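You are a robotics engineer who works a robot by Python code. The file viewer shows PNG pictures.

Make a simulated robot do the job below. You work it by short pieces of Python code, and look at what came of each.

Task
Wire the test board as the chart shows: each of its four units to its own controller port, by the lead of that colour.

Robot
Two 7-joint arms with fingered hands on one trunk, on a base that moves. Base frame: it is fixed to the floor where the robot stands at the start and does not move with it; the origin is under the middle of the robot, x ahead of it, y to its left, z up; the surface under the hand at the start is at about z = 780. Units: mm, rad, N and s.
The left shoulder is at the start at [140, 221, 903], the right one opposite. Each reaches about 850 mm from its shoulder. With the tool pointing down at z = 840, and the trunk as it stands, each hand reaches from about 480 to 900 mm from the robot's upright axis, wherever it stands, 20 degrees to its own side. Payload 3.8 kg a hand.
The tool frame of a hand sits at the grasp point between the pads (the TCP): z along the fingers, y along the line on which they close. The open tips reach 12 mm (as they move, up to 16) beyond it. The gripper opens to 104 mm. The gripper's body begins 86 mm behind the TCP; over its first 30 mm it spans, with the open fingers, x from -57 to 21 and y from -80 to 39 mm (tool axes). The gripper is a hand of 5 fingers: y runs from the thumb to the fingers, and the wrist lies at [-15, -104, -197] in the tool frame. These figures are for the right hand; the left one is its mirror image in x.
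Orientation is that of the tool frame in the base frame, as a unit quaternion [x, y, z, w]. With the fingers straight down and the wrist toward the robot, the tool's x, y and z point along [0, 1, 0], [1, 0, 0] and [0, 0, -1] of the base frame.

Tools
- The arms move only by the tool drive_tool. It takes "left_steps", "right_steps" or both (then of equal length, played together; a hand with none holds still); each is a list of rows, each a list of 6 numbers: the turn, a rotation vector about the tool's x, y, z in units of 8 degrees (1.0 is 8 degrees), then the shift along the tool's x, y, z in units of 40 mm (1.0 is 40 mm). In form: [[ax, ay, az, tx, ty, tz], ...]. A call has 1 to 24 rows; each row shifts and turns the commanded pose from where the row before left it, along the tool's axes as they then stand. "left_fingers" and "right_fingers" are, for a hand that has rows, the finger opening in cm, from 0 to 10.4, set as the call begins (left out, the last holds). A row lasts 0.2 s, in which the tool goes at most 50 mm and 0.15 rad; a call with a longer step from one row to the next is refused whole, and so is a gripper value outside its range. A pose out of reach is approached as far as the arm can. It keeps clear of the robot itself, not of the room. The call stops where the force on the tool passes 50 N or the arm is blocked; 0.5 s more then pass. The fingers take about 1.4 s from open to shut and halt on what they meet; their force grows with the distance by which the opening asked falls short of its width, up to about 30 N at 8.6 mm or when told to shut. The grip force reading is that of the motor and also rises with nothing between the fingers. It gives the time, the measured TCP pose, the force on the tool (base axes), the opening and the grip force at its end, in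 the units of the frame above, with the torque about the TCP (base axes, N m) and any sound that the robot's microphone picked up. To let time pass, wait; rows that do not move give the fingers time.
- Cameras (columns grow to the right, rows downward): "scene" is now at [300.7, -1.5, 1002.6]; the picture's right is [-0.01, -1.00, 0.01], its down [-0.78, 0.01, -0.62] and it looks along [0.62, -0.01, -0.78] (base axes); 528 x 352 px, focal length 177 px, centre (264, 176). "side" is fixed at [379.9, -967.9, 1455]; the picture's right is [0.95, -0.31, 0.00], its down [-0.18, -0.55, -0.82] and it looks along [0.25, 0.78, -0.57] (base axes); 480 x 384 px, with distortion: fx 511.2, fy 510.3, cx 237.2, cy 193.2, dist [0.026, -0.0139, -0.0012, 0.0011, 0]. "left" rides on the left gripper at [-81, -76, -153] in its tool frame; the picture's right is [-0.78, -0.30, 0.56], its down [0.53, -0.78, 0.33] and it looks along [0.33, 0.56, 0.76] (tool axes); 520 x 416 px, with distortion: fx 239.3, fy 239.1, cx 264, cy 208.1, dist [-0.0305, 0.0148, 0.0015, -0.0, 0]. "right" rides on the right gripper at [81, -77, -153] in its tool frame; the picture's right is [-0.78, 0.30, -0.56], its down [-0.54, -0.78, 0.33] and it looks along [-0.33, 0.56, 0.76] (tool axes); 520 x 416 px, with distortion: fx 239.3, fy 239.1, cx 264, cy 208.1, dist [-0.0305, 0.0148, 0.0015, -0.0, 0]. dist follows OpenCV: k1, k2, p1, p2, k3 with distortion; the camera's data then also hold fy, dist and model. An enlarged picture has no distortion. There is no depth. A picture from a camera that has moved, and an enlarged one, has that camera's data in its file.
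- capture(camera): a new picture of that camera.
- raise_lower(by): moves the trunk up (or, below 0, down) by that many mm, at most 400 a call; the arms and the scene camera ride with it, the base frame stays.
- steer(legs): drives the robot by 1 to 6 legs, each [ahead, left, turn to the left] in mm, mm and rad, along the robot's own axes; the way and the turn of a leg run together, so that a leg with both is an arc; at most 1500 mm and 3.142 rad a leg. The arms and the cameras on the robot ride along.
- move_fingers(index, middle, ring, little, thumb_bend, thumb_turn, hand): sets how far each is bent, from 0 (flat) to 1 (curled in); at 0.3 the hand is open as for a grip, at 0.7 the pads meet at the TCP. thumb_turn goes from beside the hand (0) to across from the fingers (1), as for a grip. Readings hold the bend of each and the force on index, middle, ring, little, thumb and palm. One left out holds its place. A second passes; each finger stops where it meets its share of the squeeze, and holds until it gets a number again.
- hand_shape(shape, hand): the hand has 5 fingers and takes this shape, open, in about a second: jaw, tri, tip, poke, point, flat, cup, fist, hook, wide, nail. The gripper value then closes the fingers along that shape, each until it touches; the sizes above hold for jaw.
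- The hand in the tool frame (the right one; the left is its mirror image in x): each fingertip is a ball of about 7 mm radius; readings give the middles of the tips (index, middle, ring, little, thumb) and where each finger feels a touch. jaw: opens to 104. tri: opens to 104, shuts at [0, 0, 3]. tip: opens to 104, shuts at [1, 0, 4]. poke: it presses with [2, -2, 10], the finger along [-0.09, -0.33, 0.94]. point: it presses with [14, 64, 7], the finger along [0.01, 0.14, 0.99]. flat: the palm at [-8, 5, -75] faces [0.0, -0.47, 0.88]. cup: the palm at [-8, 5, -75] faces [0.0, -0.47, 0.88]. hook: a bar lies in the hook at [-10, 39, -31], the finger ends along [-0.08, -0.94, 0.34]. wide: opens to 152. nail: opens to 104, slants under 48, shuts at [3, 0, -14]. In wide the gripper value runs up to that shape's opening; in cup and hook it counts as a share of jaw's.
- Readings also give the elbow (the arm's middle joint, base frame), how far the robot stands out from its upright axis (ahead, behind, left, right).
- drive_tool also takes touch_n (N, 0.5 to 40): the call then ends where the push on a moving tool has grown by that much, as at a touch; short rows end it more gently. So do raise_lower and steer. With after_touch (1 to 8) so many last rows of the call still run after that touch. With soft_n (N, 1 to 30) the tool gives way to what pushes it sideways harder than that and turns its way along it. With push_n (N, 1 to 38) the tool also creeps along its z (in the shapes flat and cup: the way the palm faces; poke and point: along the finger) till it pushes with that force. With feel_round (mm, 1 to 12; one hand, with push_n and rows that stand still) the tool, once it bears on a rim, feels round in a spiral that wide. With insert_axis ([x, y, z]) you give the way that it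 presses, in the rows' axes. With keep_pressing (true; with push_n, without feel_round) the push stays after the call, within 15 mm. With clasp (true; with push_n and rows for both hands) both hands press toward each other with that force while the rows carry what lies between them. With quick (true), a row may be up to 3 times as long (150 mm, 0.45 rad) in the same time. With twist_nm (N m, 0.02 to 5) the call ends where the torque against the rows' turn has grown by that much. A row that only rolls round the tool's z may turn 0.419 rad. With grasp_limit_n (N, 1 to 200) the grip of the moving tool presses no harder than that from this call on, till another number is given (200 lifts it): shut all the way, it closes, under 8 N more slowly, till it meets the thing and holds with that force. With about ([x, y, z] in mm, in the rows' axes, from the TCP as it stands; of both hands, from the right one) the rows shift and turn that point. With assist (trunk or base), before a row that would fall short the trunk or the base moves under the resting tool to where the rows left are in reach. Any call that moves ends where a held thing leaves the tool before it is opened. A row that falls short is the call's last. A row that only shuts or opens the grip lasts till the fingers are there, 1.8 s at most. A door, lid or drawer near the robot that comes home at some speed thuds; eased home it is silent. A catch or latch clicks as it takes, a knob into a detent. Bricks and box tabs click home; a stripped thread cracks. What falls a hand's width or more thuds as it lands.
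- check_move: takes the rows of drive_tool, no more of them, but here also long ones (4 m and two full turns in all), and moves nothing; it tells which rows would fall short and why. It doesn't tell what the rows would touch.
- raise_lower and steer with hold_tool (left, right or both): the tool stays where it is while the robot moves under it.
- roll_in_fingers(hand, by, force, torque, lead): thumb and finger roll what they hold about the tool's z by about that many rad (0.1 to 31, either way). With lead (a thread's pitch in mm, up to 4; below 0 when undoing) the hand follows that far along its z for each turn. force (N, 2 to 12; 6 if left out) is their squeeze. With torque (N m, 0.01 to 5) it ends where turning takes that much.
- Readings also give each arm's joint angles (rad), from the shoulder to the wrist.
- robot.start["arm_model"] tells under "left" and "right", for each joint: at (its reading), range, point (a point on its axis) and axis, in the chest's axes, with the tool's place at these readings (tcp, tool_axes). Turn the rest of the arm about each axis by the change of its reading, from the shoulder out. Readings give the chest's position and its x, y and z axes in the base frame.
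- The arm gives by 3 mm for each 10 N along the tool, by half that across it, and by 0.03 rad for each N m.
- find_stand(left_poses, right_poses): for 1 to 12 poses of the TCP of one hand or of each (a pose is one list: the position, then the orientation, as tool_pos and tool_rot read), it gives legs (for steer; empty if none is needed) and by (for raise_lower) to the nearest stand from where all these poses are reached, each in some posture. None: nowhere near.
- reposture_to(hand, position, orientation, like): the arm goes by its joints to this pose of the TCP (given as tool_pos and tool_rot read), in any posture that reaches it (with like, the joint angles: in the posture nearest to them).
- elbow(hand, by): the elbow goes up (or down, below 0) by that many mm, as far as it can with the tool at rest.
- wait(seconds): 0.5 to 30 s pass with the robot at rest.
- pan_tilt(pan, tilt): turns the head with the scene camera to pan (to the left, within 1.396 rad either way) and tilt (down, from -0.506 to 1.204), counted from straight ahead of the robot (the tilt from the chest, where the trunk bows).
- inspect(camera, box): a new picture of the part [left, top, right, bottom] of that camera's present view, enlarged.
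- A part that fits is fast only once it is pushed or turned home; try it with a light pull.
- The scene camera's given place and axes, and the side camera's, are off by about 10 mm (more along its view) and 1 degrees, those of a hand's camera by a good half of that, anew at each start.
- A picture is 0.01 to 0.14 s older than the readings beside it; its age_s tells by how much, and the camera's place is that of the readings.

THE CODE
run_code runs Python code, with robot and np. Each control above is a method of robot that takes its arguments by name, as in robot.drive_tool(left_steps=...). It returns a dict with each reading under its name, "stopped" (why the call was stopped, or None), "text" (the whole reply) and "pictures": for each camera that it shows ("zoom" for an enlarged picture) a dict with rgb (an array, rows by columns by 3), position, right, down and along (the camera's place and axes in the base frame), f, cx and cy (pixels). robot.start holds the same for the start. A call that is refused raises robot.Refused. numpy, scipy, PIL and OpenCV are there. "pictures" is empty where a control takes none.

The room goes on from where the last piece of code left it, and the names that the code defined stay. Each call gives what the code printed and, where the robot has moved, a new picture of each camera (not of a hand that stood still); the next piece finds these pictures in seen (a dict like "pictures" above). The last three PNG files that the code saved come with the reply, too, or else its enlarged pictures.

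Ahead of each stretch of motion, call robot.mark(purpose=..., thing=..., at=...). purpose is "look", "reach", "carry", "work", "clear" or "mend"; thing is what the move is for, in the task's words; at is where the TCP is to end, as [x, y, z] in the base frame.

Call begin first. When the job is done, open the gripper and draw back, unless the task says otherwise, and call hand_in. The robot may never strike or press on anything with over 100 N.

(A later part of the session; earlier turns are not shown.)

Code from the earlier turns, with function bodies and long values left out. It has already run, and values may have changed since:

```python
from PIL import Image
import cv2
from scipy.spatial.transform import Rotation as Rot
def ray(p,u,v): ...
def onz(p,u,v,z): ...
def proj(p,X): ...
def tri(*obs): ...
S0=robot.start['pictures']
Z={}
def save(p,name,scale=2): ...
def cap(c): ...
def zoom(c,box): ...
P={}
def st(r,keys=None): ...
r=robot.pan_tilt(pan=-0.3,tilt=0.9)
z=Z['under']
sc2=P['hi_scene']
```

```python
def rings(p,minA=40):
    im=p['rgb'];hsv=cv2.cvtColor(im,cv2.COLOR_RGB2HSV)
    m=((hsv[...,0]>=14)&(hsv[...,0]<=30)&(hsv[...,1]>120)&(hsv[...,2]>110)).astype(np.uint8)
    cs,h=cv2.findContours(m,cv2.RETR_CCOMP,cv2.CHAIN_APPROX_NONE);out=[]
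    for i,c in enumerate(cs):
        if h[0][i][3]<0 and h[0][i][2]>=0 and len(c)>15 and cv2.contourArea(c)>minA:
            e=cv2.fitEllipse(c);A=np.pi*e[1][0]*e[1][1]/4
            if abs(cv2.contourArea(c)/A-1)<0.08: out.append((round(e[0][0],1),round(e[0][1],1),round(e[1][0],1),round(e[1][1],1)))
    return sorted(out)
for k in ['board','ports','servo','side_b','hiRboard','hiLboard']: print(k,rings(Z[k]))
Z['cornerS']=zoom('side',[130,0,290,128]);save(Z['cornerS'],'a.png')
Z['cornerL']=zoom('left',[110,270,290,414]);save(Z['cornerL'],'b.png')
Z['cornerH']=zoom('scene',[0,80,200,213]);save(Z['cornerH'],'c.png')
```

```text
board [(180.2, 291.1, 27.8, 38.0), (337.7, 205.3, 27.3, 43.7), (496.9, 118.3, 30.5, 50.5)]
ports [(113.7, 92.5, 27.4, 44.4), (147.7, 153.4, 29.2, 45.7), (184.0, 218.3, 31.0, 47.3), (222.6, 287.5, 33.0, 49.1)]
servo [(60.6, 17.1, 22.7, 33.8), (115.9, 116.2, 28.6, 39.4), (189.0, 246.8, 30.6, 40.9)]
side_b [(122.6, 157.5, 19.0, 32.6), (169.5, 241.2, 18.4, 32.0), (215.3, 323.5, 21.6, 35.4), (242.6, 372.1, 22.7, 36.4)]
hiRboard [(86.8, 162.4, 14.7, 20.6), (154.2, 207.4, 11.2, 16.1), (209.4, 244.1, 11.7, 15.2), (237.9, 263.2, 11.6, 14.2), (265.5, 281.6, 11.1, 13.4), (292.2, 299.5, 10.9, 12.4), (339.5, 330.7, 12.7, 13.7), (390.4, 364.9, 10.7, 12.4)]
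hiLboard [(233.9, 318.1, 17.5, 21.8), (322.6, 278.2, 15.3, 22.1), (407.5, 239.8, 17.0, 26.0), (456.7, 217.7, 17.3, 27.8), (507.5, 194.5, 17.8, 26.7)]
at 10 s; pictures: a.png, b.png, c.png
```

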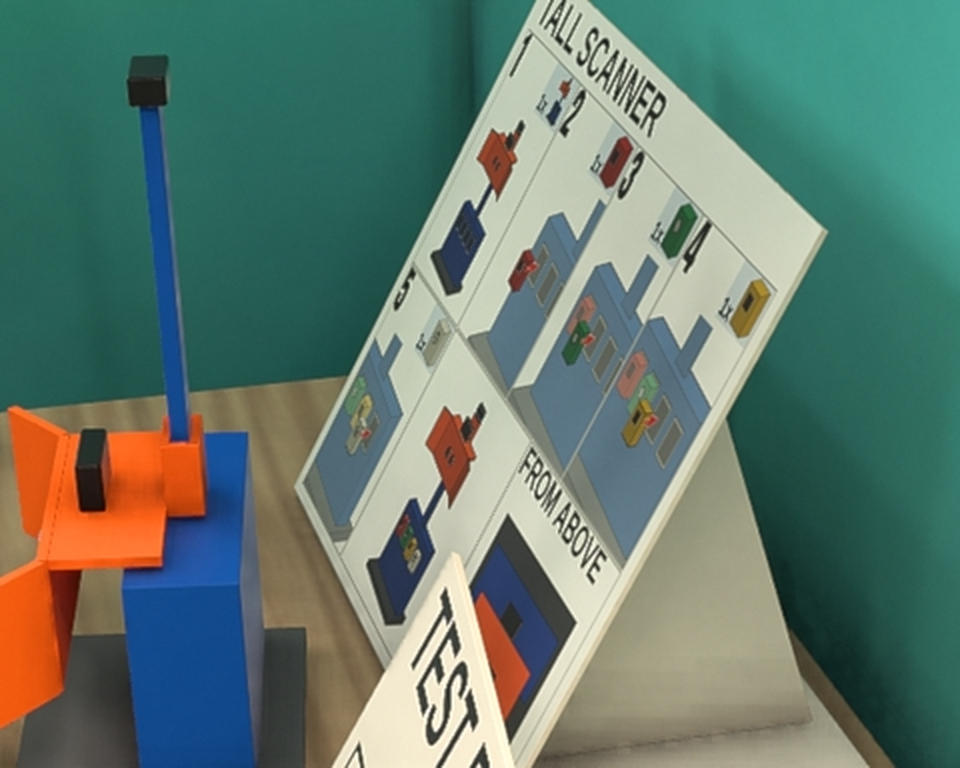

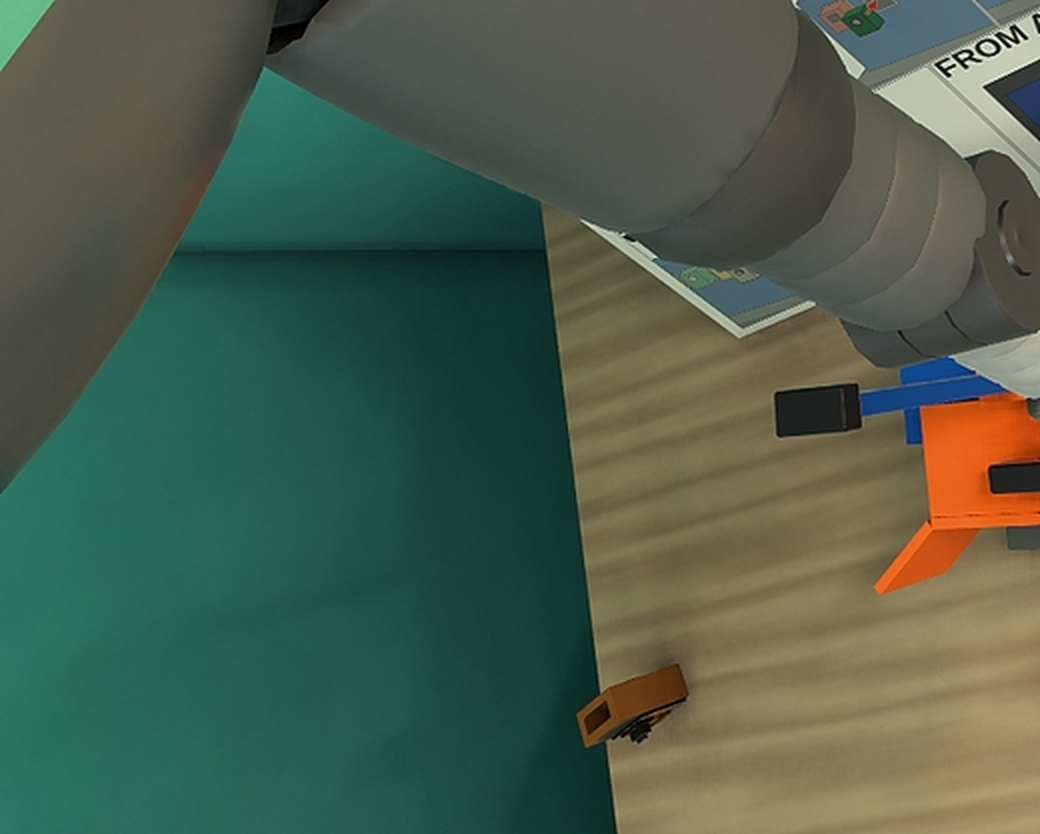

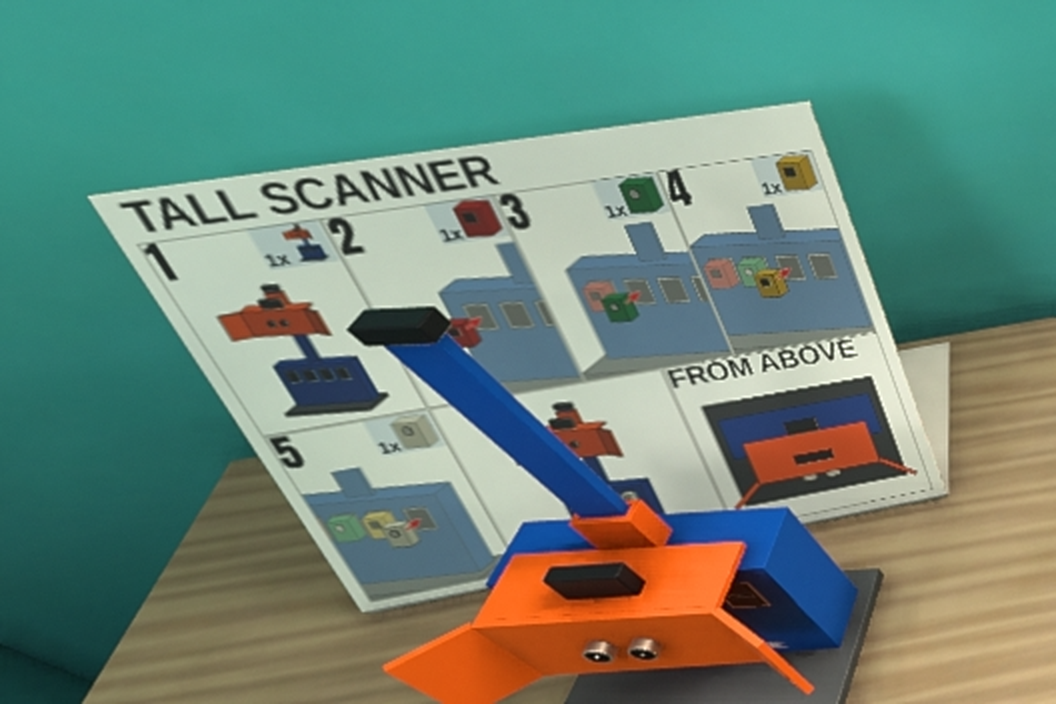

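```python
from scipy.optimize import least_squares
OBS=[]
def add(cam,p,d,s=1,sig=1.0):
    for n,(u,v) in d.items():
        if s!=1: u,v=(u+.5)/s-.5,(v+.5)/s-.5
        OBS.append((cam,p,n,u,v,sig))
def addr(cam,p,names):
    rr=rings(p);assert len(rr)==len(names)
    add(cam,p,{n:r[:2] for n,r in zip(names,rr)},sig=0.4)
SOCK=['CELLS','SONAR','p1','p2','p3','p4','SERVO','CAMERA']
addr('left',Z['board'],SOCK[:3]);addr('side',Z['ports'],SOCK[2:6]);addr('side',Z['servo'],SOCK[5:]);addr('side',Z['side_b'],SOCK[:4])
addr('right',Z['hiRboard'],SOCK);addr('left',Z['hiLboard'],SOCK[:5])
add('side',Z['side_b'],dict(rL=(487,72),yL=(420,141)),2,1.5)
add('right',Z['hiRboard'],dict(rL=(84,54),yL=(95,123),rR=(724,508),yR=(742,571)),2,1.5)
add('left',Z['hiLboard'],dict(rL=(70,591),yL=(150,612),rR=(962,116),cTL=(536,779)),2,1.5)
add('side',Z['servo'],dict(rR=(335,75),yR=(305,133)),1,2)
add('side',Z['side_l'],dict(bR=(529,517),gR=(440,73),dY=(795,329),dR=(861,227),dB=(931,117),cBR=(708,740)),2,1)
add('scene',Z['blueR'],dict(bR=(312,143)),1,2)
add('scene',Z['under'],dict(bR=(598,131),gR=(375,211),bL=(110,232),dY=(573,20),cBR=(663,72),cBL=(254,124)),2,1)
add('scene',Z['greenR'],dict(gR=(422,175)),1,2);add('scene',Z['blueL'],dict(bL=(125,165)),1,2)
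add('scene',P['panL'],dict(bL=(884,607),gL=(521,462)),2,1)
add('scene',Z['greenL'],dict(gL=(311,188)),1.5,2)
add('scene',P['hi_scene'],dict(gL=(135,264)),1,1)
add('scene',P['panR'],dict(dG=(532,192),dB=(531,244),dR=(530,293),dY=(530,340),cBR=(584,383),cBL=(60,549),gR=(347,629)),2,0.6)
add('right',Z['rend'],dict(dR=(33,92),dB=(78,47),cBR=(50,254)),1,1)
add('right',S0['right'],dict(dG=(230,193),dB=(202,221.5),dR=(177,246),dY=(156,268)),1,0.7)
add('right',P['hi_R'],dict(dG=(160,254),dB=(148,266.5),dR=(137,278),dY=(127,288),cTL=(32,108),cTR=(222,261),cBR=(147,323)),1,0.8)
add('side',P['hi_side'],dict(cTR=(242,231)),1,1)
add('scene',P['hi_scene'],dict(cTR=(354,111),cTL=(233,121)),1,1)
add('left',Z['board'],dict(cTL=(232,272)),1,1.5)
add('left',S0['left'],dict(cBL=(496,351)),1,1)
add('side',Z['cornerS'],dict(cTL=(452,552),c2TR=(822,229),c2BL=(295,487)),2,1.5)
add('scene',Z['cornerH'],dict(c2TR=(810,101),c2BL=(360,610)),2,1)
add('left',Z['cornerL'],dict(c2BL=(741,337)),2,1)
CAMS=['left','right','scene','side']
CAL={c:np.zeros(6) for c in CAMS}
def corr(cam,p,c=None):
    c=CAL[cam] if c is None else c
    R=np.array([p['right'],p['down'],p['along']],float).T
    U,_,Vt=np.linalg.svd(R);R=U@Vt
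    q=dict(p);q['position']=np.array(p['position'])+R@c[3:]
    R=R@Rot.from_rotvec(c[:3]).as_matrix();q['right'],q['down'],q['along']=R.T
    return q
def BA(OBS,verbose=True):
    names=sorted({o[2] for o in OBS});X0=[]
    for n in names:
        ob=[(corr(o[0],o[1]),o[3],o[4]) for o in OBS if o[2]==n]
        X0.append(tri(*ob)[0] if len(ob)>1 else onz(*ob[0],786))
    def res(x):
        cal={c:x[6*i:6*i+6] for i,c in enumerate(CAMS)};X=dict(zip(names,x[26:].reshape(-1,3)));r=[]
        cache={}
        for cam,p,n,u,v,sig in OBS:
            if id(p) not in cache: cache[id(p)]=corr(cam,p,cal[cam])
            q=cache[id(p)];d=np.linalg.norm(X[n]-q['position'])
            s=np.hypot(sig,q['f']*(0.4 if cam!='scene' else 1.0)/d)
            r+=list((proj(q,X[n])-[u,v])/s)
        for c in CAMS:
            k=0.55 if c in('left','right') else 1
            r+=list(cal[c][:3]/(0.012*k))+list(cal[c][3:]/(8*k))
        r.append((x[24]-780)/3)
        for n in names:
            if n in SOCK: r.append((X[n][2]-x[25])/0.3)
            if n in('rL','rR','yL','yR','bL','bR','gL','gR'): r.append((X[n][2]-x[24]-6.3)/0.8)
        return np.array(r)
    x0=np.r_[np.concatenate([CAL[c] for c in CAMS]),780,822,np.ravel(X0)]
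    sol=least_squares(res,x0,loss='soft_l1',x_scale='jac');x=sol.x
    for i,c in enumerate(CAMS): CAL[c]=x[6*i:6*i+6]
    X=dict(zip(names,x[26:].reshape(-1,3)))
    if verbose:
        print('table',x[24],'sock',x[25],'rms',np.sqrt(np.mean(sol.fun**2)))
        for c in CAMS: print(c,np.degrees(CAL[c][:3]),CAL[c][3:])
        for n in names: print(n,X[n])
        for i,o in enumerate(OBS):
            if np.hypot(*sol.fun[2*i:2*i+2])>2.5: print('out',o[0],o[2],sol.fun[2*i:2*i+2])
    return X
X=BA(OBS)
# wall corner
def vplane(p,u,v):
    o,d=ray(p,u,v);return o[:2],d[:2]/np.linalg.norm(d[:2])
for a in [(180,252),(540,250)]:
  for b in [(471,20),(473,100)]:
    o1,d1=vplane(corr('left',Z['cornerL']),a[0]/2,a[1]/2);o2,d2=vplane(corr('side',Z['cornerS']),b[0]/2,b[1]/2)
    t=np.linalg.solve(np.c_[d1,-d2],o2-o1);print('corner',o1+d1*t[0])
q=corr('right',Z['hiRboard']);print('back edge',onz(q,65/2,0,780),onz(q,928/2,633/2,780))
q=corr('side',P['hi_side']);print('front edge',onz(q,66,380,780),onz(q,60,77,780))
q=corr('scene',Z['cornerH']);print('back left corner',onz(q,230/2,462/2,780))
```

```text
table 781.1668201036981 sock 821.8753068939487 rms 0.4670961831750346
left [-0.38 -0.01  0.21] [0.38 3.61 2.01]
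right [-0.09 -0.4  -0.  ] [4.19 2.65 0.03]
scene [0.51 0.14 0.75] [ -2.41 -11.78   8.64]
side [0.02 0.23 0.51] [-1.37  2.7  10.94]
CAMERA [ 693.77 -539.66  821.89]
CELLS [ 715.2  -125.18  821.84]
SERVO [ 698.01 -459.43  821.85]
SONAR [ 710.94 -205.43  821.91]
bL [392.    88.06 787.39]
bR [ 346.67 -374.05  787.48]
c2BL [693.07 594.63 789.36]
c2TR [ 826.62  167.34 1047.62]
cBL [455.56 -59.25 789.25]
cBR [ 387.93 -473.13  784.95]
cTL [ 606.26  -84.38 1047.74]
cTR [ 536.98 -499.16 1047.12]
dB [ 486.28 -388.29  932.22]
dG [ 510.32 -392.78  974.55]
dR [ 462.46 -383.81  889.9 ]
dY [ 438.46 -379.82  848.66]
gL [344.47 322.08 787.54]
gR [ 338.2  -140.82  787.87]
p1 [ 707.34 -275.52  821.93]
p2 [ 705.4  -313.53  821.93]
p3 [ 703.63 -351.3   821.81]
p4 [ 701.54 -389.41  821.85]
rL [856.23  24.73 787.4 ]
rR [ 836.87 -441.43  787.22]
yL [819.46  -7.26 787.46]
yR [ 800.32 -472.31  787.47]
corner [ 941.46 1112.63]
corner [ 939.13 1106.3 ]
corner [ 943.39 1119.74]
corner [ 941.03 1113.35]
back edge [886.15  56.79 780.  ] [ 850.1  -626.28  780.  ]
front edge [ 281.67 -436.89  780.  ] [326.37 778.55 780.  ]
back left corner [906.96 758.04 780.  ]
at 10 s; pictures: none, as the robot has not moved
```

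```python
AM=robot.start['arm_model']
def rotm(a,t):
    x,y,z=a;c=np.cos(t);s=np.sin(t);C=1-c
    return np.array([[c+x*x*C,x*y*C-z*s,x*z*C+y*s],[y*x*C+z*s,c+y*y*C,y*z*C-x*s],[z*x*C-y*s,z*y*C+x*s,c+z*z*C]])
MOD={}
for h in AM:
    m=AM[h];ax=np.array(m['axis']);ax/=np.linalg.norm(ax,axis=1)[:,None]
    T=np.array(m['tool_axes']).T;U,_,Vt=np.linalg.svd(T)
    MOD[h]=dict(at=np.array(m['at']),ax=ax,pt=np.array(m['point']),tcp=np.array(m['tcp']),T=U@Vt,lo=np.array(m['range'])[:,0],hi=np.array(m['range'])[:,1])
def fk(h,q,cp,cR):
    m=MOD[h];R=cR.copy();t=np.array(cp,float);pts=[];axs=[]
    for i in range(7):
        p=R@m['pt'][i]+t;a=R@m['ax'][i];pts.append(p);axs.append(a)
        Ri=rotm(a,q[i]-m['at'][i]);R=Ri@R;t=Ri@(t-p)+p
    return R@m['tcp']+t,R@m['T'],np.array(pts),np.array(axs)
def chest(r): return np.array(r['chest position']),np.array(r['chest axes']).T
rs=robot.wait(seconds=0.5) if False else None
cp,cR=np.array([-20.4,-0.5,1281.4]),np.array([[0.9995,0,-0.0308],[0,1,0.0002],[0.0308,-0.0002,0.9995]]).T
p,R,pts,axs=fk('left',[1.922,-0.01,-0.733,0.731,0.705,-1.803,0.487],cp,cR);print(p,Rot.from_matrix(R).as_quat());print(pts)
p,R,pts,axs=fk('right',[0.058,2.033,0.387,1.602,1.948,-1.29,0.206],cp,cR);print(p,Rot.from_matrix(R).as_quat());print(pts)
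p,R,pts,axs=fk('left',np.zeros(7),np.zeros(3),np.eye(3));print(p,R);print(pts);print(axs)
c=robot.check_move(left_steps=[[0,0,0,0,-2,2]]);print(c)
```

```text
[ 597.6    48.51 1418.19] [0.71 0.71 0.   0.  ]
[[  19.18  151.7  1280.31]
 [  19.19  220.7  1280.32]
 [ 102.27  219.85 1307.97]
 [ 289.12  198.01 1393.19]
 [ 370.49  164.91 1457.88]
 [ 492.18   63.5  1614.89]
 [ 525.52   63.54 1571.18]]
[ 449.06 -424.8  1352.48] [0.71 0.71 0.   0.  ]
[[  19.18 -152.5  1280.25]
 [  19.18 -221.5  1280.24]
 [  18.11 -299.93 1319.39]
 [  42.71 -477.96 1421.24]
 [ 139.31 -483.6  1471.38]
 [ 343.76 -439.92 1549.21]
 [ 376.98 -439.92 1505.47]]
[   4.74  206.03 -840.32] [[-0.   0.8 -0.6]
 [ 1.  -0.  -0. ]
 [-0.  -0.6 -0.8]]
[[  39.6   152.2     0.1 ]
 [  39.6   221.2     0.09]
 [  39.68  221.22  -87.48]
 [  69.33  221.18 -291.88]
 [  39.76  221.19 -396.88]
 [  39.85  221.03 -619.92]
 [  39.94  221.07 -674.9 ]]
[[ 0. -1.  0.]
 [ 1.  0.  0.]
 [-0.  0.  1.]
 [ 0. -1.  0.]
 [-0.  0.  1.]
 [ 0. -1.  0.]
 [-0.  0.  1.]]
{'stopped': None, 'text': 'every row is in reach\nleft fingertips at the last pose, as now bent (base frame): [[575.0, 43.0, 1336.0], [576.0, 60.0, 1335.0], [577.0, 77.0, 1339.0], [574.0, 92.0, 1358.0], [458.0, 49.0, 1337.0]]', 'every row is in reach': '', 'left fingertips at the last pose, as now bent (base frame)': [[575.0, 43.0, 1336.0], [576.0, 60.0, 1335.0], [577.0, 77.0, 1339.0], [574.0, 92.0, 1358.0], [458.0, 49.0, 1337.0]], 'pictures': {}}
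at 10 s; pictures: scene, side
```

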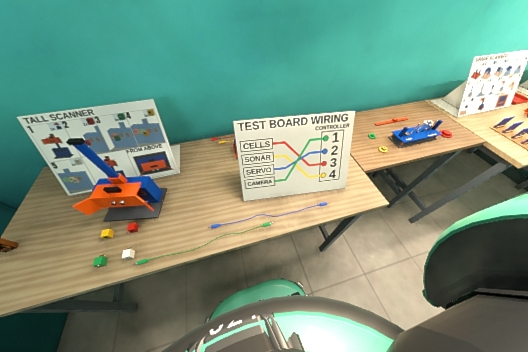

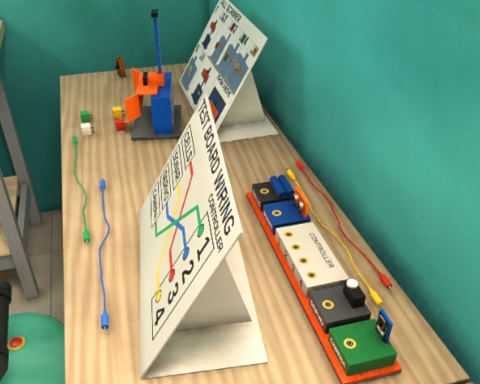

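```python
EX,EY,EZ=np.eye(3);DN=-EZ
def unit(v): v=np.array(v,float);return v/np.linalg.norm(v)
p0,R0,pts0,axs0=fk('left',np.zeros(7),np.zeros(3),np.eye(3))
SH=pts0[1].copy();EL0=pts0[3]-SH;WR0=pts0[5]-SH;WT=R0.T@(pts0[5]-p0)
LO,HI=MOD['left']['lo'],MOD['left']['hi']
_q4=np.linspace(0.26,2.52,600);_d=np.array([np.linalg.norm(EL0+rotm(-EY,t)@(WR0-EL0)) for t in _q4])
def ik_all(p,R,cp,cR,n=48):
    W=cR.T@(p+R@WT-cp)-SH;d=np.linalg.norm(W)
    if d>_d[0] or d<_d[-1]: return []
    q4=np.interp(-d,-_d,_q4);R4=rotm(-EY,q4);w0=EL0+R4@(WR0-EL0)
    a=np.cross(w0,W);Ra=rotm(unit(a),np.arctan2(np.linalg.norm(a),w0@W));out=[]
    Rt=cR.T@R@R0.T
    for ps in np.linspace(0,2*np.pi,n,endpoint=False):
        Rs=rotm(W/d,ps)@Ra
        b=np.arcsin(np.clip(-Rs[1,2],-1,1));a1=np.arctan2(Rs[0,2],Rs[2,2]);c=np.arctan2(Rs[1,0],Rs[1,1])
        Rw=(Rs@R4).T@Rt
        t=np.arccos(np.clip(Rw[2,2],-1,1));f=np.arctan2(Rw[1,2],Rw[0,2]);g=np.arctan2(Rw[2,1],-Rw[2,0])
        for s1 in ((-a1,b,c),(-a1+np.pi,np.pi-b,c+np.pi)):
            for s2 in ((f,-t,g),(f+np.pi,t,g+np.pi)):
                q=np.r_[s1,q4,s2];q=(q+np.pi)%(2*np.pi)-np.pi
                if np.all(q>LO) and np.all(q<HI): out.append(q)
    return out
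def chest_at(x,y,yaw,z=1281.,cx=-20.4,pitch=0.0304):
    Rz=rotm(EZ,yaw);return np.array([x,y,0])+Rz@np.array([cx,1.5,z]),Rz@rotm(EY,pitch)
def quad_dist(Pn,o,u,v):
    lu,lv=np.linalg.norm(u),np.linalg.norm(v);a=np.clip((Pn-o)@u/lu**2,0,1);b=np.clip((Pn-o)@v/lv**2,0,1)
    return np.linalg.norm(Pn-o-a[:,None]*u-b[:,None]*v,axis=1)
def box_dist(Pn,lo,hi):
    return np.linalg.norm(np.maximum(np.maximum(np.array(lo)-Pn,Pn-np.array(hi)),0),axis=1)
def wallx(y): return 900+0.046*y
def env(Pn):
    o=np.array([456,-59,785.]);D={}
    D['chart']=quad_dist(Pn,o,np.array([-68.5,-414.5,0]),np.array([151,-25,263.]))-4
    D['gusset']=np.minimum(quad_dist(Pn,np.array([425,-266,785.]),np.array([175,-29,0]),np.array([0,0,10.])),quad_dist(Pn,np.array([500,-278,785.]),np.array([85,-14,0]),np.array([0,0,150.])))
    D['wall']=wallx(Pn[:,1])-Pn[:,0]
    D['table']=box_dist(Pn,[295,-1500,730],[900,780,781])
    D['board']=box_dist(Pn,[675,-580,780],[780,-95,822])
    D['parts']=box_dist(Pn,[742,-570,780],[780,-100,858])
    D['chart2']=quad_dist(Pn,np.array([672,185,785.]),np.array([21,410,0]),np.array([155,-12,263.]))-4
    D['scanner']=np.minimum(box_dist(Pn,[480,230,780],[640,470,930]),box_dist(Pn,[575,320,780],[615,400,1090]))
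    return D
HS=np.array([[15,-104,-197,48],[15,-71,-153,42],[15,-35,-110,40],[-5,10,-85,18],[40,10,-85,18],[-81,-76,-153,22],[-5,-45,-80,22]],float)
def spheres(q,cp,cR):
    p,R,pts,_=fk('left',q,cp,cR);S,E,W=pts[1],pts[3],pts[5];F=pts[4]
    A=[np.r_[S+(E-S)*t,r] for t,r in((0,70),(.3,60),(.55,45),(.8,50),(1,58))]+[np.r_[F+(W-F)*t,45] for t in(-.15,0,.2,.4,.6,.8)]
    H=np.c_[HS[:,:3]@R.T+p,HS[:,3]]
    return np.array(A),H
def clear(q,cp,cR,detail=False):
    A,H=spheres(q,cp,cR);D=env(A[:,:3]);m={k:(v-A[:,3]).min() for k,v in D.items()}
    B=np.r_[A[3:],H];Lc=(B[:,:3]-cp)@cR
    m['self']=np.minimum(box_dist(Lc,[-130,-140,-900],[140,140,60]),box_dist(Lc,[-90,-100,0],[140,100,300])).__sub__(B[:,3]).min()
    return m if detail else min(m.values())
def hclear(p,R):
    H=HS[:,:3]@R.T+p;D=env(H);return {k:round(float((v-HS[:,3]).min())) for k,v in D.items()}
def Rpick(pd,s,th):
    pd=unit(pd);z=pd*np.cos(th)+DN*np.sin(th);x=s*(pd*np.sin(th)-DN*np.cos(th));return np.c_[x,np.cross(z,x),z]
def Rins(yaw,s,th):
    e=np.array([np.cos(yaw),np.sin(yaw),0]);z=DN*np.cos(th)+e*np.sin(th);x=s*(DN*np.sin(th)-e*np.cos(th));return np.c_[x,np.cross(z,x),z]
def best(p,R,cp,cR,n=36):
    b=(-999,None)
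    for q in ik_all(np.array(p,float),R,cp,cR,n):
        jm=min((q-LO).min(),(HI-q).min(),q[3]-0.3)
        sc=min(clear(q,cp,cR),jm*200,80)
        if sc>b[0]: b=(sc,q)
    return b
q=ik_all(np.array([597.6,48.5,1418.2]),Rot.from_quat([.707,.707,0,0]).as_matrix(),cp,cR);print(len(q),fk('left',q[0],cp,cR)[0])
d=np.radians
PL=dict(rL=(856,0),rR=(838,-417),yL=(819,-32),yR=(801,-448),bL=(391,64),bR=(348,-350),gR=(339,-117),gL=(343,298))
for n,xy in PL.items():
    pd=[0.046,1,0] if n[1]=='L' else [-0.046,-1,0]
    for s in(1,-1):
        h=hclear(np.r_[xy,790],Rpick(pd,s,d(50)));k=min(h,key=h.get);print(n,s,k,h[k],end=' | ')
    print()
for n in SOCK:
    for s in(1,-1):
        print(n,s,[ (y,min(hclear(X[n]+[0,0,20],Rins(d(y),s,d(50))).values())) for y in range(-180,180,30)])
```

```text
42 [ 597.57   48.57 1418.21]
rL 1 parts -22 | rL -1 wall -108 | 
rR 1 wall -109 | rR -1 parts -12 | 
yL 1 parts -16 | yL -1 wall -73 | 
yR 1 wall -74 | yR -1 parts -33 | 
bL 1 table 45 | bL -1 chart -9 | 
bR 1 chart 5 | bR -1 table 30 | 
gR 1 table 45 | gR -1 table 30 | 
gL 1 table 45 | gL -1 table 30 | 
CELLS 1 [(-180, -25), (-150, 5), (-120, 30), (-90, 29), (-60, -14), (-30, -34), (0, -30), (30, 1), (60, 21), (90, 3), (120, -43), (150, -60)]
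CELLS -1 [(-180, -16), (-150, -44), (-120, -26), (-90, 28), (-60, 43), (-30, 57), (0, 5), (30, -33), (60, -47), (90, 10), (120, 0), (150, 9)]
SONAR 1 [(-180, -24), (-150, -1), (-120, -10), (-90, 4), (-60, -46), (-30, -42), (0, -27), (30, 22), (60, 22), (90, 3), (120, -43), (150, -59)]
SONAR -1 [(-180, -15), (-150, -44), (-120, -26), (-90, 10), (-60, 18), (-30, 20), (0, -47), (30, -41), (60, -39), (90, 19), (120, 2), (150, 10)]
p1 1 [(-180, -24), (-150, -4), (-120, -10), (-90, -5), (-60, -51), (-30, -49), (0, -16), (30, 26), (60, 24), (90, 3), (120, -42), (150, -59)]
p1 -1 [(-180, -15), (-150, -43), (-120, -25), (-90, -1), (-60, 20), (-30, 12), (0, -40), (30, -47), (60, -32), (90, 25), (120, 4), (150, 10)]
p2 1 [(-180, -24), (-150, -6), (-120, -10), (-90, -1), (-60, -48), (-30, -52), (0, -12), (30, 46), (60, 25), (90, 3), (120, -42), (150, -58)]
p2 -1 [(-180, -15), (-150, -43), (-120, -25), (-90, -2), (-60, 21), (-30, 16), (0, -37), (30, -51), (60, -29), (90, 26), (120, 5), (150, 10)]
p3 1 [(-180, -24), (-150, -7), (-120, -10), (-90, 3), (-60, -44), (-30, -48), (0, -8), (30, 47), (60, 26), (90, 3), (120, -42), (150, -58)]
p3 -1 [(-180, -15), (-150, -43), (-120, -25), (-90, -2), (-60, 23), (-30, 20), (0, -33), (30, -49), (60, -25), (90, 27), (120, 6), (150, 10)]
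p4 1 [(-180, -23), (-150, -9), (-120, -10), (-90, 6), (-60, -40), (-30, -44), (0, -5), (30, 47), (60, 28), (90, 3), (120, -42), (150, -58)]
p4 -1 [(-180, -14), (-150, -43), (-120, -25), (-90, -2), (-60, 24), (-30, 22), (0, -29), (30, -46), (60, -21), (90, 28), (120, 8), (150, 10)]
SERVO 1 [(-180, -23), (-150, -10), (-120, -10), (-90, -23), (-60, -33), (-30, -37), (0, 32), (30, 49), (60, 30), (90, 4), (120, -41), (150, -58)]
SERVO -1 [(-180, -14), (-150, -42), (-120, -25), (-90, -2), (-60, 27), (-30, -4), (0, -22), (30, -39), (60, -3), (90, 31), (120, 17), (150, 11)]
CAMERA 1 [(-180, -22), (-150, -10), (-120, -10), (-90, 21), (-60, -26), (-30, 8), (0, 63), (30, 58), (60, 47), (90, 22), (120, -41), (150, -57)]
CAMERA -1 [(-180, -13), (-150, -42), (-120, -24), (-90, -2), (-60, 30), (-30, 38), (0, -15), (30, -20), (60, 57), (90, 46), (120, 24), (150, 17)]
at 10 s; pictures: none, as the robot has not moved
```

```python
sv=corr('side',Z['servo']);sb=corr('side',Z['side_b']);hR=corr('right',Z['hiRboard']);hL=corr('left',Z['hiLboard']);bd=corr('left',Z['board']);pt=corr('side',Z['ports'])
print('servo horn',tri((sv,198,45),(hR,714/2,588/2)))
print('servo box corners',[onz(sv,u,v,822) for u,v in[(52,72),(108,181),(260,144)]])
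print('servo blk base',[onz(sv,u,v,822) for u,v in[(168,77),(203,128),(238,121)]])
print('cam box',[onz(sv,u,v,822) for u,v in[(119,198),(183,322),(348,281),(275,165)]])
print('cam plate base',[onz(sv,u,v,822) for u,v in[(309,246),(318,243),(273,188)]],'top',tri((sv,333,181),(hR,862/2,657/2)))
print('ctrl',[onz(pt,u,v,822) for u,v in[(52,62),(229,34),(401,306),(203,348)]])
print('sonar plate top',tri((sb,577/2,404/2),(bd,341,65),(hL,646/2,409/2)),tri((sb,495/2,279/2),(bd,212,135),(hL,507/2,473/2)))
print('cells box',[onz(sb,u/2,v/2,822) for u,v in[(152,262),(222,402)]],'sonar',[onz(sb,u/2,v/2,822) for u,v in[(237,421),(316,574),(598,523)]])
print('cells back',onz(bd,56,250,822),onz(hL,331/2,570/2,822),'bat',tri((sb,378/2,190/2),(bd,76,243)))
print('plate',[onz(sv,u,v,790) for u,v in[(168,383),(364,334)]],[onz(hL,u/2,v/2,790) for u,v in[(314,583),(418,738)]])
print('foot',onz(corr('side',P['hi_side']),267,362,783),onz(corr('left',S0['left']),423,217,783))
# plug body centres
for n,obs in dict(rL=[(sb,512/2,110/2),(hR,125/2,84/2),(hL,112/2,567/2)],yL=[(sb,447/2,180/2),(hR,136/2,152/2),(hL,195/2,589/2)],rR=[(sv,310,38),(hR,696/2,487/2),(hL,899/2,147/2)],yR=[(sv,280,96),(hR,712/2,550/2)]).items():
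    print(n,tri(*obs),X[n])
```

```text
servo horn (array([ 742.73, -451.88,  847.98]), [0.0, 0.0])
servo box corners [array([ 680.96, -423.34,  822.  ]), array([ 676.36, -494.48,  822.  ]), array([ 754.39, -497.13,  822.  ])]
servo blk base [array([ 733.72, -444.65,  822.  ]), array([ 733.79, -479.68,  822.  ]), array([ 751.84, -481.08,  822.  ])]
cam box [array([ 676.68, -505.06,  822.  ]), array([ 672.28, -573.96,  822.  ]), array([ 750.44, -578.01,  822.  ]), array([ 754.41, -510.64,  822.  ])]
cam plate base [array([ 744.44, -556.25,  822.  ]), array([ 749.12, -556.09,  822.  ]), array([ 746.41, -522.34,  822.  ])] top (array([ 748.64, -556.8 ,  864.47]), [0.6, 0.6])
ctrl [array([ 691.32, -249.82,  822.  ]), array([ 766.84, -256.1 ,  822.  ]), array([ 757.89, -418.51,  822.  ]), array([ 682.14, -414.86,  822.  ])]
sonar plate top (array([ 760.18, -238.7 ,  858.25]), [1.1, 1.1, 0.1]) (array([ 765.49, -178.77,  858.24]), [0.8, 1.1, 0.4])
cells box [array([699.33, -92.14, 822.  ]), array([ 694.46, -161.91,  822.  ])] sonar [array([ 695.24, -171.32,  822.  ]), array([ 691.04, -239.32,  822.  ]), array([ 768.04, -243.03,  822.  ])]
cells back [783.29 -89.94 822.  ] [777.24 -94.55 822.  ] bat (array([767.3 , -98.28, 837.51]), [2.1, 2.1])
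plate [array([ 666.1 , -579.84,  790.  ]), array([ 760.35, -585.29,  790.  ])] [array([786.48, -86.44, 790.  ]), array([689.95, -81.31, 790.  ])]
foot [ 576.2  -504.85  783.  ] [646.58 -93.74 783.  ]
rL (array([853.48,  -2.45, 789.39]), [0.4, 0.5, 0.8]) [856.23  24.73 787.4 ]
yL (array([816.86, -34.18, 789.58]), [0.4, 0.5, 0.2]) [819.46  -7.26 787.46]
rR (array([ 838.31, -415.17,  788.13]), [0.3, 0.4, 0.2]) [ 836.87 -441.43  787.22]
yR (array([ 801.21, -446.96,  788.36]), [0.3, 0.3]) [ 800.32 -472.31  787.47]
at 10 s; pictures: none, as the robot has not moved
```

```python
robot.mark(purpose='reach',thing='yellow lead',at=[817,-34,790])
r=robot.hand_shape(shape='tip',hand='left')
st(r,['left'])
LAST=r
```

```text
left_tool_pos [597.9, 47.7, 1419.4]
left_tool_rot [0.706, 0.708, 0.002, 0.001]
left_ft_force [0.4, 0.3, -0.7]
left_torque [0.02, 0.0, 0.01]
left_gripper_width 97.6
left_finger_force 0.0
left_shape tip
left_bend [0.31, 0.92, 0.94, 0.93, 0.3, 0.97]
left_finger forces [0.0, 0.0, 0.0, 0.1, 0.0, 0.1]
left_fingertips [[-0.1, 57.6, 2.2], [9.2, -3.4, -45.8], [25.0, -8.0, -52.7], [36.8, -9.2, -57.0], [-0.3, -58.8, 1.5]]
left_joint angles [1.925, -0.012, -0.733, 0.726, 0.705, -1.801, 0.485]
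left_elbow [288.3, 199.0, 1394.4]
trunk travel left (down, up) [-355.0, 101.0]
at 11 s; pictures: scene, left, side
```

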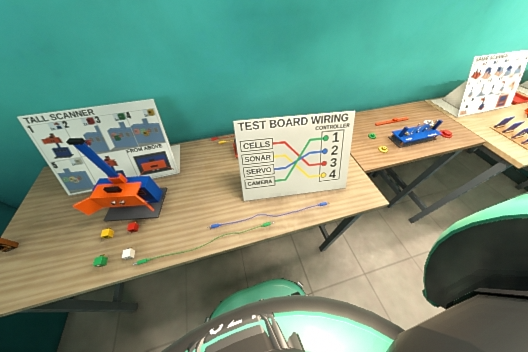

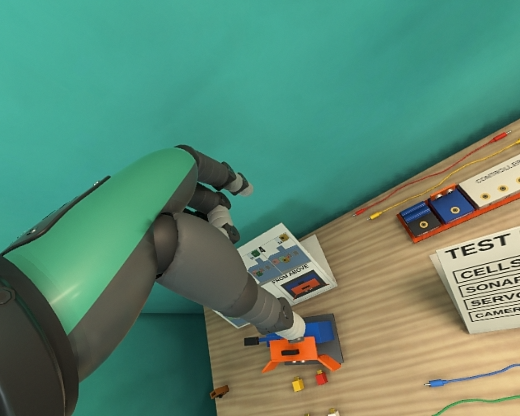

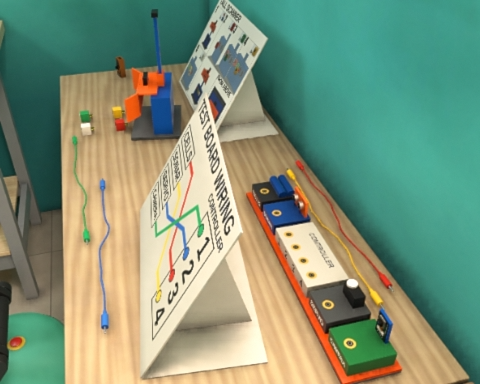

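```python
def pose(r,h='left'): return np.array(r[h+'_tool_pos'],float),Rot.from_quat(r[h+'_tool_rot']).as_matrix()
def totool(p,r,h='left'):
    t,R=pose(r,h);q=dict(p);q['position']=R.T@(p['position']-t)
    for k in('right','down','along'): q[k]=R.T@p[k]
    return q
zz=zoom('left',[110,120,330,360]);Z['hand_open']=zz
q=totool(corr('left',zz),r);print(zz['rgb'].shape,q['position'],q['right'],q['down'],q['along'])
im=cv2.resize(zz['rgb'],None,fx=2,fy=2,interpolation=cv2.INTER_CUBIC)
for t in r['left_fingertips']:
    u=proj(q,t)*2+.5;rad=7*q['f']/np.linalg.norm(np.array(t)-q['position'])*2;cv2.circle(im,(int(u[0]),int(u[1])),int(rad),(255,0,0),1)
for y in range(-80,81,20):
    for zc in range(-100,21,20):
        u=proj(q,[-3,y,zc])*2+.5;cv2.circle(im,(int(u[0]),int(u[1])),2,(255,255,0),-1);cv2.putText(im,f'{y},{zc}',(int(u[0])+3,int(u[1])),0,0.35,(255,255,255),1)
Image.fromarray(im).save('a.png')
```

```text
(417, 520, 3) [ -78.35  -78.67 -150.29] [-0.77 -0.3   0.56] [ 0.54 -0.78  0.33] [0.34 0.55 0.76]
at 13 s; pictures: a.png
```

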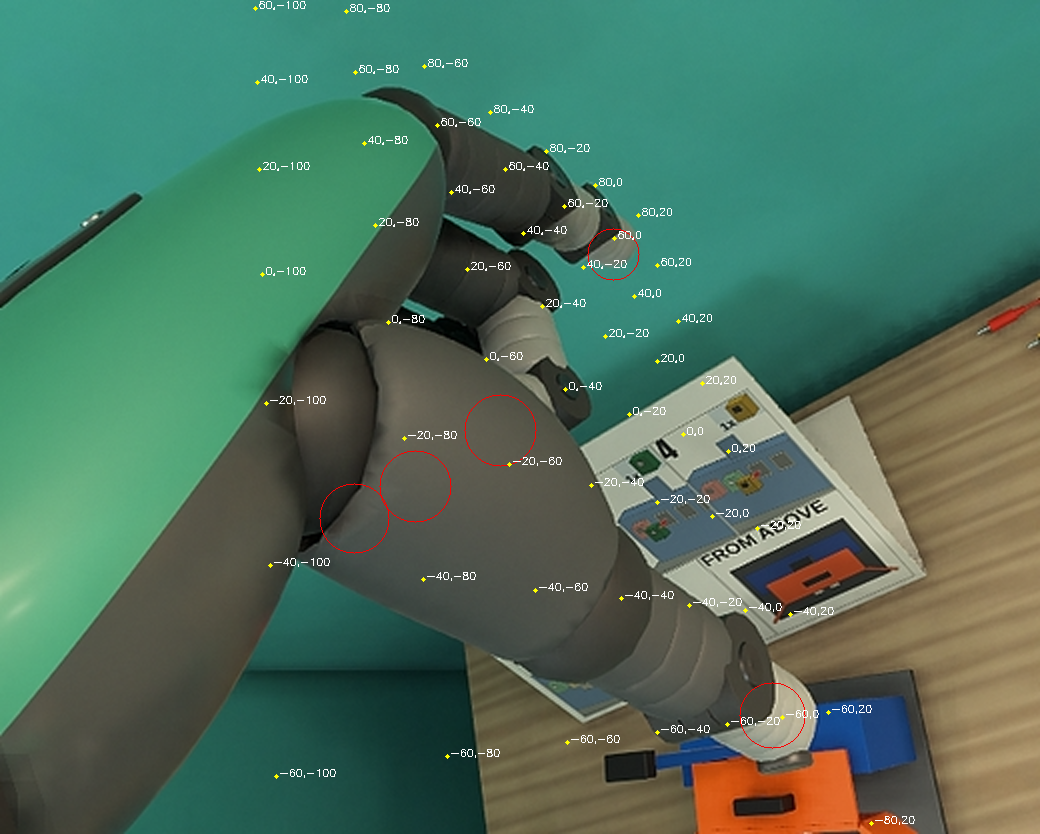

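```python
HS=np.array([[15,-104,-197,48],[15,-71,-153,40],[15,-35,-115,36],[-8,25,-75,16],[12,25,-75,16],[40,20,-80,16],[-81,-76,-153,22],[-4,-27,-72,20],[-2,-26,-38,12],[-4,34,-38,10],[12,30,-42,10],[28,28,-46,10],[44,24,-55,10],[42,8,-42,8]],float)
def env(Pn):
    o=np.array([456,-59,785.]);D={}
    D['chart']=quad_dist(Pn,o,np.array([-68.5,-414.5,0]),np.array([151,-25,263.]))-4
    D['gusset']=np.minimum(quad_dist(Pn,np.array([425,-266,785.]),np.array([175,-29,0]),np.array([0,0,10.])),quad_dist(Pn,np.array([500,-278,785.]),np.array([85,-14,0]),np.array([0,0,150.])))
    D['wall']=wallx(Pn[:,1])-Pn[:,0]
    Q=Pn.copy();Q[:,0]-=0.053*(Pn[:,1]+330)
    D['table']=box_dist(Q,[285,-1500,730],[900,780,781])
    D['board']=box_dist(Q,[686,-578,780],[764,-92,822])
    D['parts']=np.minimum.reduce([box_dist(Q,[735,-155,780],[764,-98,839]),box_dist(Q,[742,-239,780],[757,-178,858]),box_dist(Q,[740,-481,780],[760,-444,849]),box_dist(Q,[750,-557,780],[762,-522,865])])
    D['chart2']=quad_dist(Pn,np.array([672,185,785.]),np.array([21,410,0]),np.array([155,-12,263.]))-4
    D['scanner']=np.minimum(box_dist(Pn,[480,230,780],[640,470,930]),box_dist(Pn,[575,320,780],[615,400,1090]))
    return D
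for n in ['CELLS','SONAR','p1','p4','SERVO','CAMERA']:
  for s in(1,-1):
    for th in (45,52):
        o=[]
        for y in range(-135,-15,15):
            h=hclear(X[n]+[0,0,20],Rins(d(y),s,d(th)));h.pop('board');h.pop('table');k=min(h,key=h.get);o.append(f'{y}:{k[:3]}{h[k]}')
        print(n,s,th,' '.join(o))
PL=dict(rL=(854,0),rR=(838,-417),yL=(817,-32),yR=(801,-448),bL=(391,64),bR=(348,-350),gR=(339,-117),gL=(343,298))
T={}
for n,s in [('rL',1),('yL',1),('rR',-1),('yR',-1),('bR',-1),('gR',-1),('bL',1),('gL',1)]:
    pd=[0.046,1,0] if n[1]=='L' else [-0.046,-1,0]
    T[n]=(np.r_[PL[n],791],Rpick(pd,s,d(50)));print(n,hclear(*T[n]))
T['land']=(np.array([690,40,791.]),Rpick([0,1,0],-1,d(50)))
for n in ['CELLS','SONAR']: T[n]=(X[n]+[0,0,20],Rins(d(-105),1,d(50)))
for n in SOCK[2:]: T[n]=(X[n]+[0,0,20],Rins(d(-60),-1,d(50)))
print(list(T))
for yaw,bx in((-90,130),(-75,110),(-60,100),(-45,90)):
    for by in(-200,-100,0,100,200):
        cp,cR=chest_at(bx,by,d(yaw));print(yaw,bx,by,[int(best(*T[n],cp,cR,24)[0]) for n in T])
print('desk leg',onz(corr('side',P['hi_side']),33,297,0))
```

```text
CELLS 1 45 -135:par2 -120:par6 -105:par12 -90:par17 -75:cha15 -60:cha-21 -45:cha-31 -30:cha-36
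CELLS 1 52 -135:par-2 -120:par0 -105:par9 -90:par14 -75:cha13 -60:cha-12 -45:cha-31 -30:cha-34
CELLS -1 45 -135:wal-33 -120:wal-21 -105:wal2 -90:par17 -75:par21 -60:par27 -45:par34 -30:par41
CELLS -1 52 -135:wal-44 -120:wal-29 -105:wal-2 -90:par14 -75:par19 -60:par26 -45:par34 -30:par42
SONAR 1 45 -135:par-7 -120:par-6 -105:par-5 -90:cha-7 -75:cha-43 -60:cha-45 -45:cha-39 -30:cha-44
SONAR 1 52 -135:par-10 -120:par-10 -105:par-8 -90:par1 -75:cha-38 -60:cha-47 -45:cha-38 -30:cha-42
SONAR -1 45 -135:wal-32 -120:wal-20 -105:par-1 -90:par4 -75:par13 -60:par22 -45:par32 -30:cha21
SONAR -1 52 -135:wal-44 -120:wal-28 -105:par-4 -90:par3 -75:par13 -60:par24 -45:par33 -30:cha20
p1 1 45 -135:par-8 -120:par-9 -105:par-10 -90:cha-10 -75:cha-36 -60:cha-52 -45:cha-46 -30:cha-51
p1 1 52 -135:par-8 -120:par-11 -105:par-14 -90:cha-3 -75:cha-31 -60:cha-51 -45:cha-45 -30:cha-48
p1 -1 45 -135:wal-32 -120:wal-20 -105:wal3 -90:par6 -75:par12 -60:par21 -45:par30 -30:cha16
p1 -1 52 -135:wal-43 -120:wal-28 -105:wal-1 -90:par3 -75:par11 -60:par21 -45:par32 -30:cha11
p4 1 45 -135:par43 -120:par45 -105:cha34 -90:cha1 -75:cha-25 -60:cha-41 -45:cha-47 -30:cha-42
p4 1 52 -135:par27 -120:par31 -105:par44 -90:cha8 -75:gus-23 -60:cha-39 -45:cha-48 -30:cha-44
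p4 -1 45 -135:wal-31 -120:wal-19 -105:wal3 -90:par16 -75:par16 -60:par51 -45:gus58 -30:cha27
p4 -1 52 -135:wal-43 -120:wal-27 -105:wal0 -90:par-2 -75:par1 -60:par46 -45:gus49 -30:gus20
SERVO 1 45 -135:par-4 -120:par4 -105:par10 -90:gus-7 -75:cha-18 -60:cha-34 -45:cha-40 -30:cha-35
SERVO 1 52 -135:par-7 -120:par0 -105:par8 -90:gus-29 -75:cha-13 -60:cha-33 -45:cha-41 -30:cha-38
SERVO -1 45 -135:wal-31 -120:wal-19 -105:wal4 -90:par13 -75:par20 -60:par29 -45:gus28 -30:gus-2
SERVO -1 52 -135:wal-43 -120:wal-27 -105:wal0 -90:par12 -75:par21 -60:par30 -45:gus25 -30:gus-5
CAMERA 1 45 -135:par-10 -120:par-9 -105:par-9 -90:par3 -75:cha-10 -60:cha-27 -45:cha-29 -30:cha13
CAMERA 1 52 -135:par-10 -120:par-8 -105:par-10 -90:par1 -75:cha-6 -60:cha-25 -45:cha-33 -30:cha7
CAMERA -1 45 -135:wal-30 -120:wal-18 -105:par2 -90:par11 -75:par22 -60:par28 -45:par35 -30:cha42
CAMERA -1 52 -135:wal-42 -120:wal-26 -105:wal0 -90:par13 -75:par21 -60:par27 -45:par35 -30:cha36
rL {'chart': 118, 'gusset': 195, 'wall': 2, 'table': 26, 'board': 12, 'parts': -5, 'chart2': 206, 'scanner': 303}
yL {'chart': 91, 'gusset': 146, 'wall': 37, 'table': 26, 'board': 7, 'parts': -6, 'chart2': 217, 'scanner': 309}
rR {'chart': 147, 'gusset': 108, 'wall': -1, 'table': 7, 'board': 28, 'parts': 34, 'chart2': 401, 'scanner': 466}
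yR {'chart': 120, 'gusset': 71, 'wall': 34, 'table': 7, 'board': 5, 'parts': 17, 'chart2': 435, 'scanner': 491}
bR {'chart': 29, 'gusset': 43, 'wall': 492, 'table': 7, 'board': 293, 'parts': 356, 'chart2': 526, 'scanner': 446}
gR {'chart': 70, 'gusset': 168, 'wall': 512, 'table': 7, 'board': 314, 'parts': 363, 'chart2': 362, 'scanner': 266}
bL {'chart': 76, 'gusset': 196, 'wall': 468, 'table': 26, 'board': 292, 'parts': 340, 'chart2': 277, 'scanner': 171}
gL {'chart': 263, 'gusset': 422, 'wall': 527, 'table': 26, 'board': 469, 'parts': 509, 'chart2': 288, 'scanner': 94}
['rL', 'yL', 'rR', 'yR', 'bR', 'gR', 'bL', 'gL', 'land', 'CELLS', 'SONAR', 'p1', 'p2', 'p3', 'p4', 'SERVO', 'CAMERA']
-90 130 -200 [9, 55, 75, 28, -48, -22, -37, 48, 73, 39, 20, 64, 68, 72, 75, 80, 80]
-90 130 -100 [31, 49, 68, 39, -48, -48, -37, 32, 72, 51, 38, 61, 65, 68, 70, 65, 75]
-90 130 0 [56, 31, 53, 39, 50, -48, -37, -22, 76, 77, 51, 58, 59, 63, 61, 62, 54]
-90 130 100 [71, 40, -999, -999, 69, -48, -9, -48, 76, 80, 57, 63, 54, 49, 48, 40, -999]
-90 130 200 [70, 38, -999, -999, 80, 17, 52, -48, -999, 80, 64, 65, 49, 29, 9, -999, -999]
-75 110 -200 [49, 37, 51, 49, -48, 1, 16, 31, 61, 80, 33, 54, 58, 57, 61, 57, 64]
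-75 110 -100 [50, 25, 46, 33, -16, -29, -9, 43, 62, 80, 46, 51, 36, 44, 47, 52, 56]
-75 110 0 [58, 29, -11, -6, 35, -48, -35, -21, 65, 80, 60, 55, 46, 39, 46, 40, -999]
-75 110 100 [62, 32, -999, -999, 78, -48, 26, -46, -999, 49, 63, 59, 42, 29, 22, -999, -999]
-75 110 200 [-999, -999, -999, -999, 60, 37, 48, -48, -999, 74, 57, 53, -999, -999, -999, -999, -999]
-60 100 -200 [31, 16, 30, 20, -48, 40, 32, 57, 33, 80, 42, 35, 25, 26, 30, 47, 45]
-60 100 -100 [41, 16, -8, -5, 11, -9, -4, 54, 38, 80, 54, 44, 36, 34, 35, 30, -999]
-60 100 0 [48, 20, -999, -999, 55, -48, -26, 20, -999, 80, 60, 50, 32, 26, 20, -999, -999]
-60 100 100 [-999, 0, -999, -999, 55, -21, 30, -29, -999, 59, 61, 48, 13, -999, -999, -999, -999]
-60 100 200 [-999, -999, -999, -999, 33, 32, 49, -48, -999, 66, 59, -999, -999, -999, -999, -999, -999]
-45 90 -200 [14, 0, -999, -22, -38, 46, 40, 80, -999, 80, 45, 25, 13, 14, 24, 22, -999]
-45 90 -100 [23, 0, -999, -999, 30, -22, -15, 59, -999, 80, 54, 33, 15, 10, 5, -999, -999]
-45 90 0 [-999, -999, -999, -999, 66, -48, 11, 37, -999, 76, 59, 33, -8, -999, -999, -999, -999]
-45 90 100 [-999, -999, -999, -999, 33, 2, 43, -25, -999, 63, 60, -999, -999, -999, -999, -999, -999]
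-45 90 200 [-999, -999, -999, -999, -999, 57, 41, -46, -999, 64, -999, -999, -999, -999, -999, -999, -999]
desk leg [ 65.39 592.5    0.  ]
at 13 s; pictures: none, as the robot has not moved
```

```python
Z['knee']=zoom('side',[0,260,130,384]);save(Z['knee'],'a.png',1.5)
im=Image.fromarray(S0['side']['rgb']).crop((0,120,200,384)).resize((800,1056),Image.LANCZOS);im.save('b.png')
T={}
for n,s in [('rR',-1),('yR',-1),('bR',-1),('gL',-1)]:
    pd=[0.046,1,0] if n[1]=='L' else [-0.046,-1,0]
    T[n]=(np.r_[PL[n],791],Rpick(pd,s,d(50)))
T['land']=(np.array([690,20,791.]),Rpick([0,1,0],-1,d(50)))
for n in SOCK: T[n]=(X[n]+[0,0,20],Rins(d(-55),-1,d(50)))
print(list(T))
for z in (1230,1281,1330):
  for yaw,bx in((-92,100),(-92,130)):
    for by in(-150,-100,-50,0):
        cp,cR=chest_at(bx,by,d(yaw),z=z);print(z,yaw,bx,by,[int(best(*T[n],cp,cR,36)[0]) for n in T])
```

```text
['rR', 'yR', 'bR', 'gL', 'land', 'CELLS', 'SONAR', 'p1', 'p2', 'p3', 'p4', 'SERVO', 'CAMERA']
1230 -92 100 -150 [67, 51, -36, 60, 13, 67, 42, 43, 46, 49, 52, 58, 65]
1230 -92 100 -100 [58, 45, -35, 59, 68, 77, 51, 41, 44, 47, 50, 56, 60]
1230 -92 100 -50 [47, 15, -3, 56, 31, 80, 62, 39, 42, 45, 48, 54, 49]
1230 -92 100 0 [41, 21, 37, 56, 41, 80, 69, 40, 40, 43, 46, 43, 38]
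1230 -92 130 -150 [76, 64, -48, 57, 71, 59, 50, 51, 54, 57, 60, 66, 73]
1230 -92 130 -100 [74, 60, -48, 55, 71, 70, 55, 49, 52, 55, 58, 64, 70]
1230 -92 130 -50 [27, 31, -5, 55, 71, 80, 64, 47, 49, 53, 56, 62, 62]
1230 -92 130 0 [37, 25, 39, 56, 72, 80, 71, 46, 48, 51, 54, 59, 54]
1281 -92 100 -150 [63, 50, -36, 61, 63, 69, 38, 44, 48, 51, 54, 60, 48]
1281 -92 100 -100 [56, 45, -35, 60, 62, 80, 51, 42, 46, 49, 52, 56, 56]
1281 -92 100 -50 [46, 35, -2, 60, 58, 80, 60, 41, 44, 47, 49, 49, 51]
1281 -92 100 0 [32, 21, 46, 58, 52, 80, 71, 39, 41, 44, 42, 43, 38]
1281 -92 130 -150 [75, 62, -48, 60, 72, 67, 41, 52, 56, 59, 62, 68, 73]
1281 -92 130 -100 [73, 58, -48, 56, 72, 65, 53, 51, 54, 57, 60, 65, 67]
1281 -92 130 -50 [66, 52, -3, 56, 72, 78, 63, 49, 52, 55, 58, 60, 61]
1281 -92 130 0 [54, 40, 46, 55, 73, 80, 70, 47, 49, 52, 54, 55, 53]
1330 -92 100 -150 [55, 45, -36, 65, 18, 74, 42, 42, 46, 50, 15, 58, 64]
1330 -92 100 -100 [46, 38, -35, 63, 33, 80, 48, 41, 9, 14, 50, 56, 56]
1330 -92 100 -50 [30, 24, 0, 61, 27, 80, 60, 24, 42, 45, 48, 52, 45]
1330 -92 100 0 [-999, -1, 48, 59, -999, 80, 68, 38, 40, 42, 45, 42, 25]
1330 -92 130 -150 [75, 59, -48, 62, 73, 74, 50, 7, 1, 59, 13, 67, 72]
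1330 -92 130 -100 [67, 53, -48, 60, 72, 80, 51, 19, 53, 13, 44, 64, 68]
1330 -92 130 -50 [56, 45, -2, 61, 69, 80, 60, 29, 21, 53, 56, 61, 60]
1330 -92 130 0 [38, 27, 47, 54, 62, 80, 72, 38, 48, 51, 53, 56, 46]
at 15 s; pictures: a.png, b.png
```

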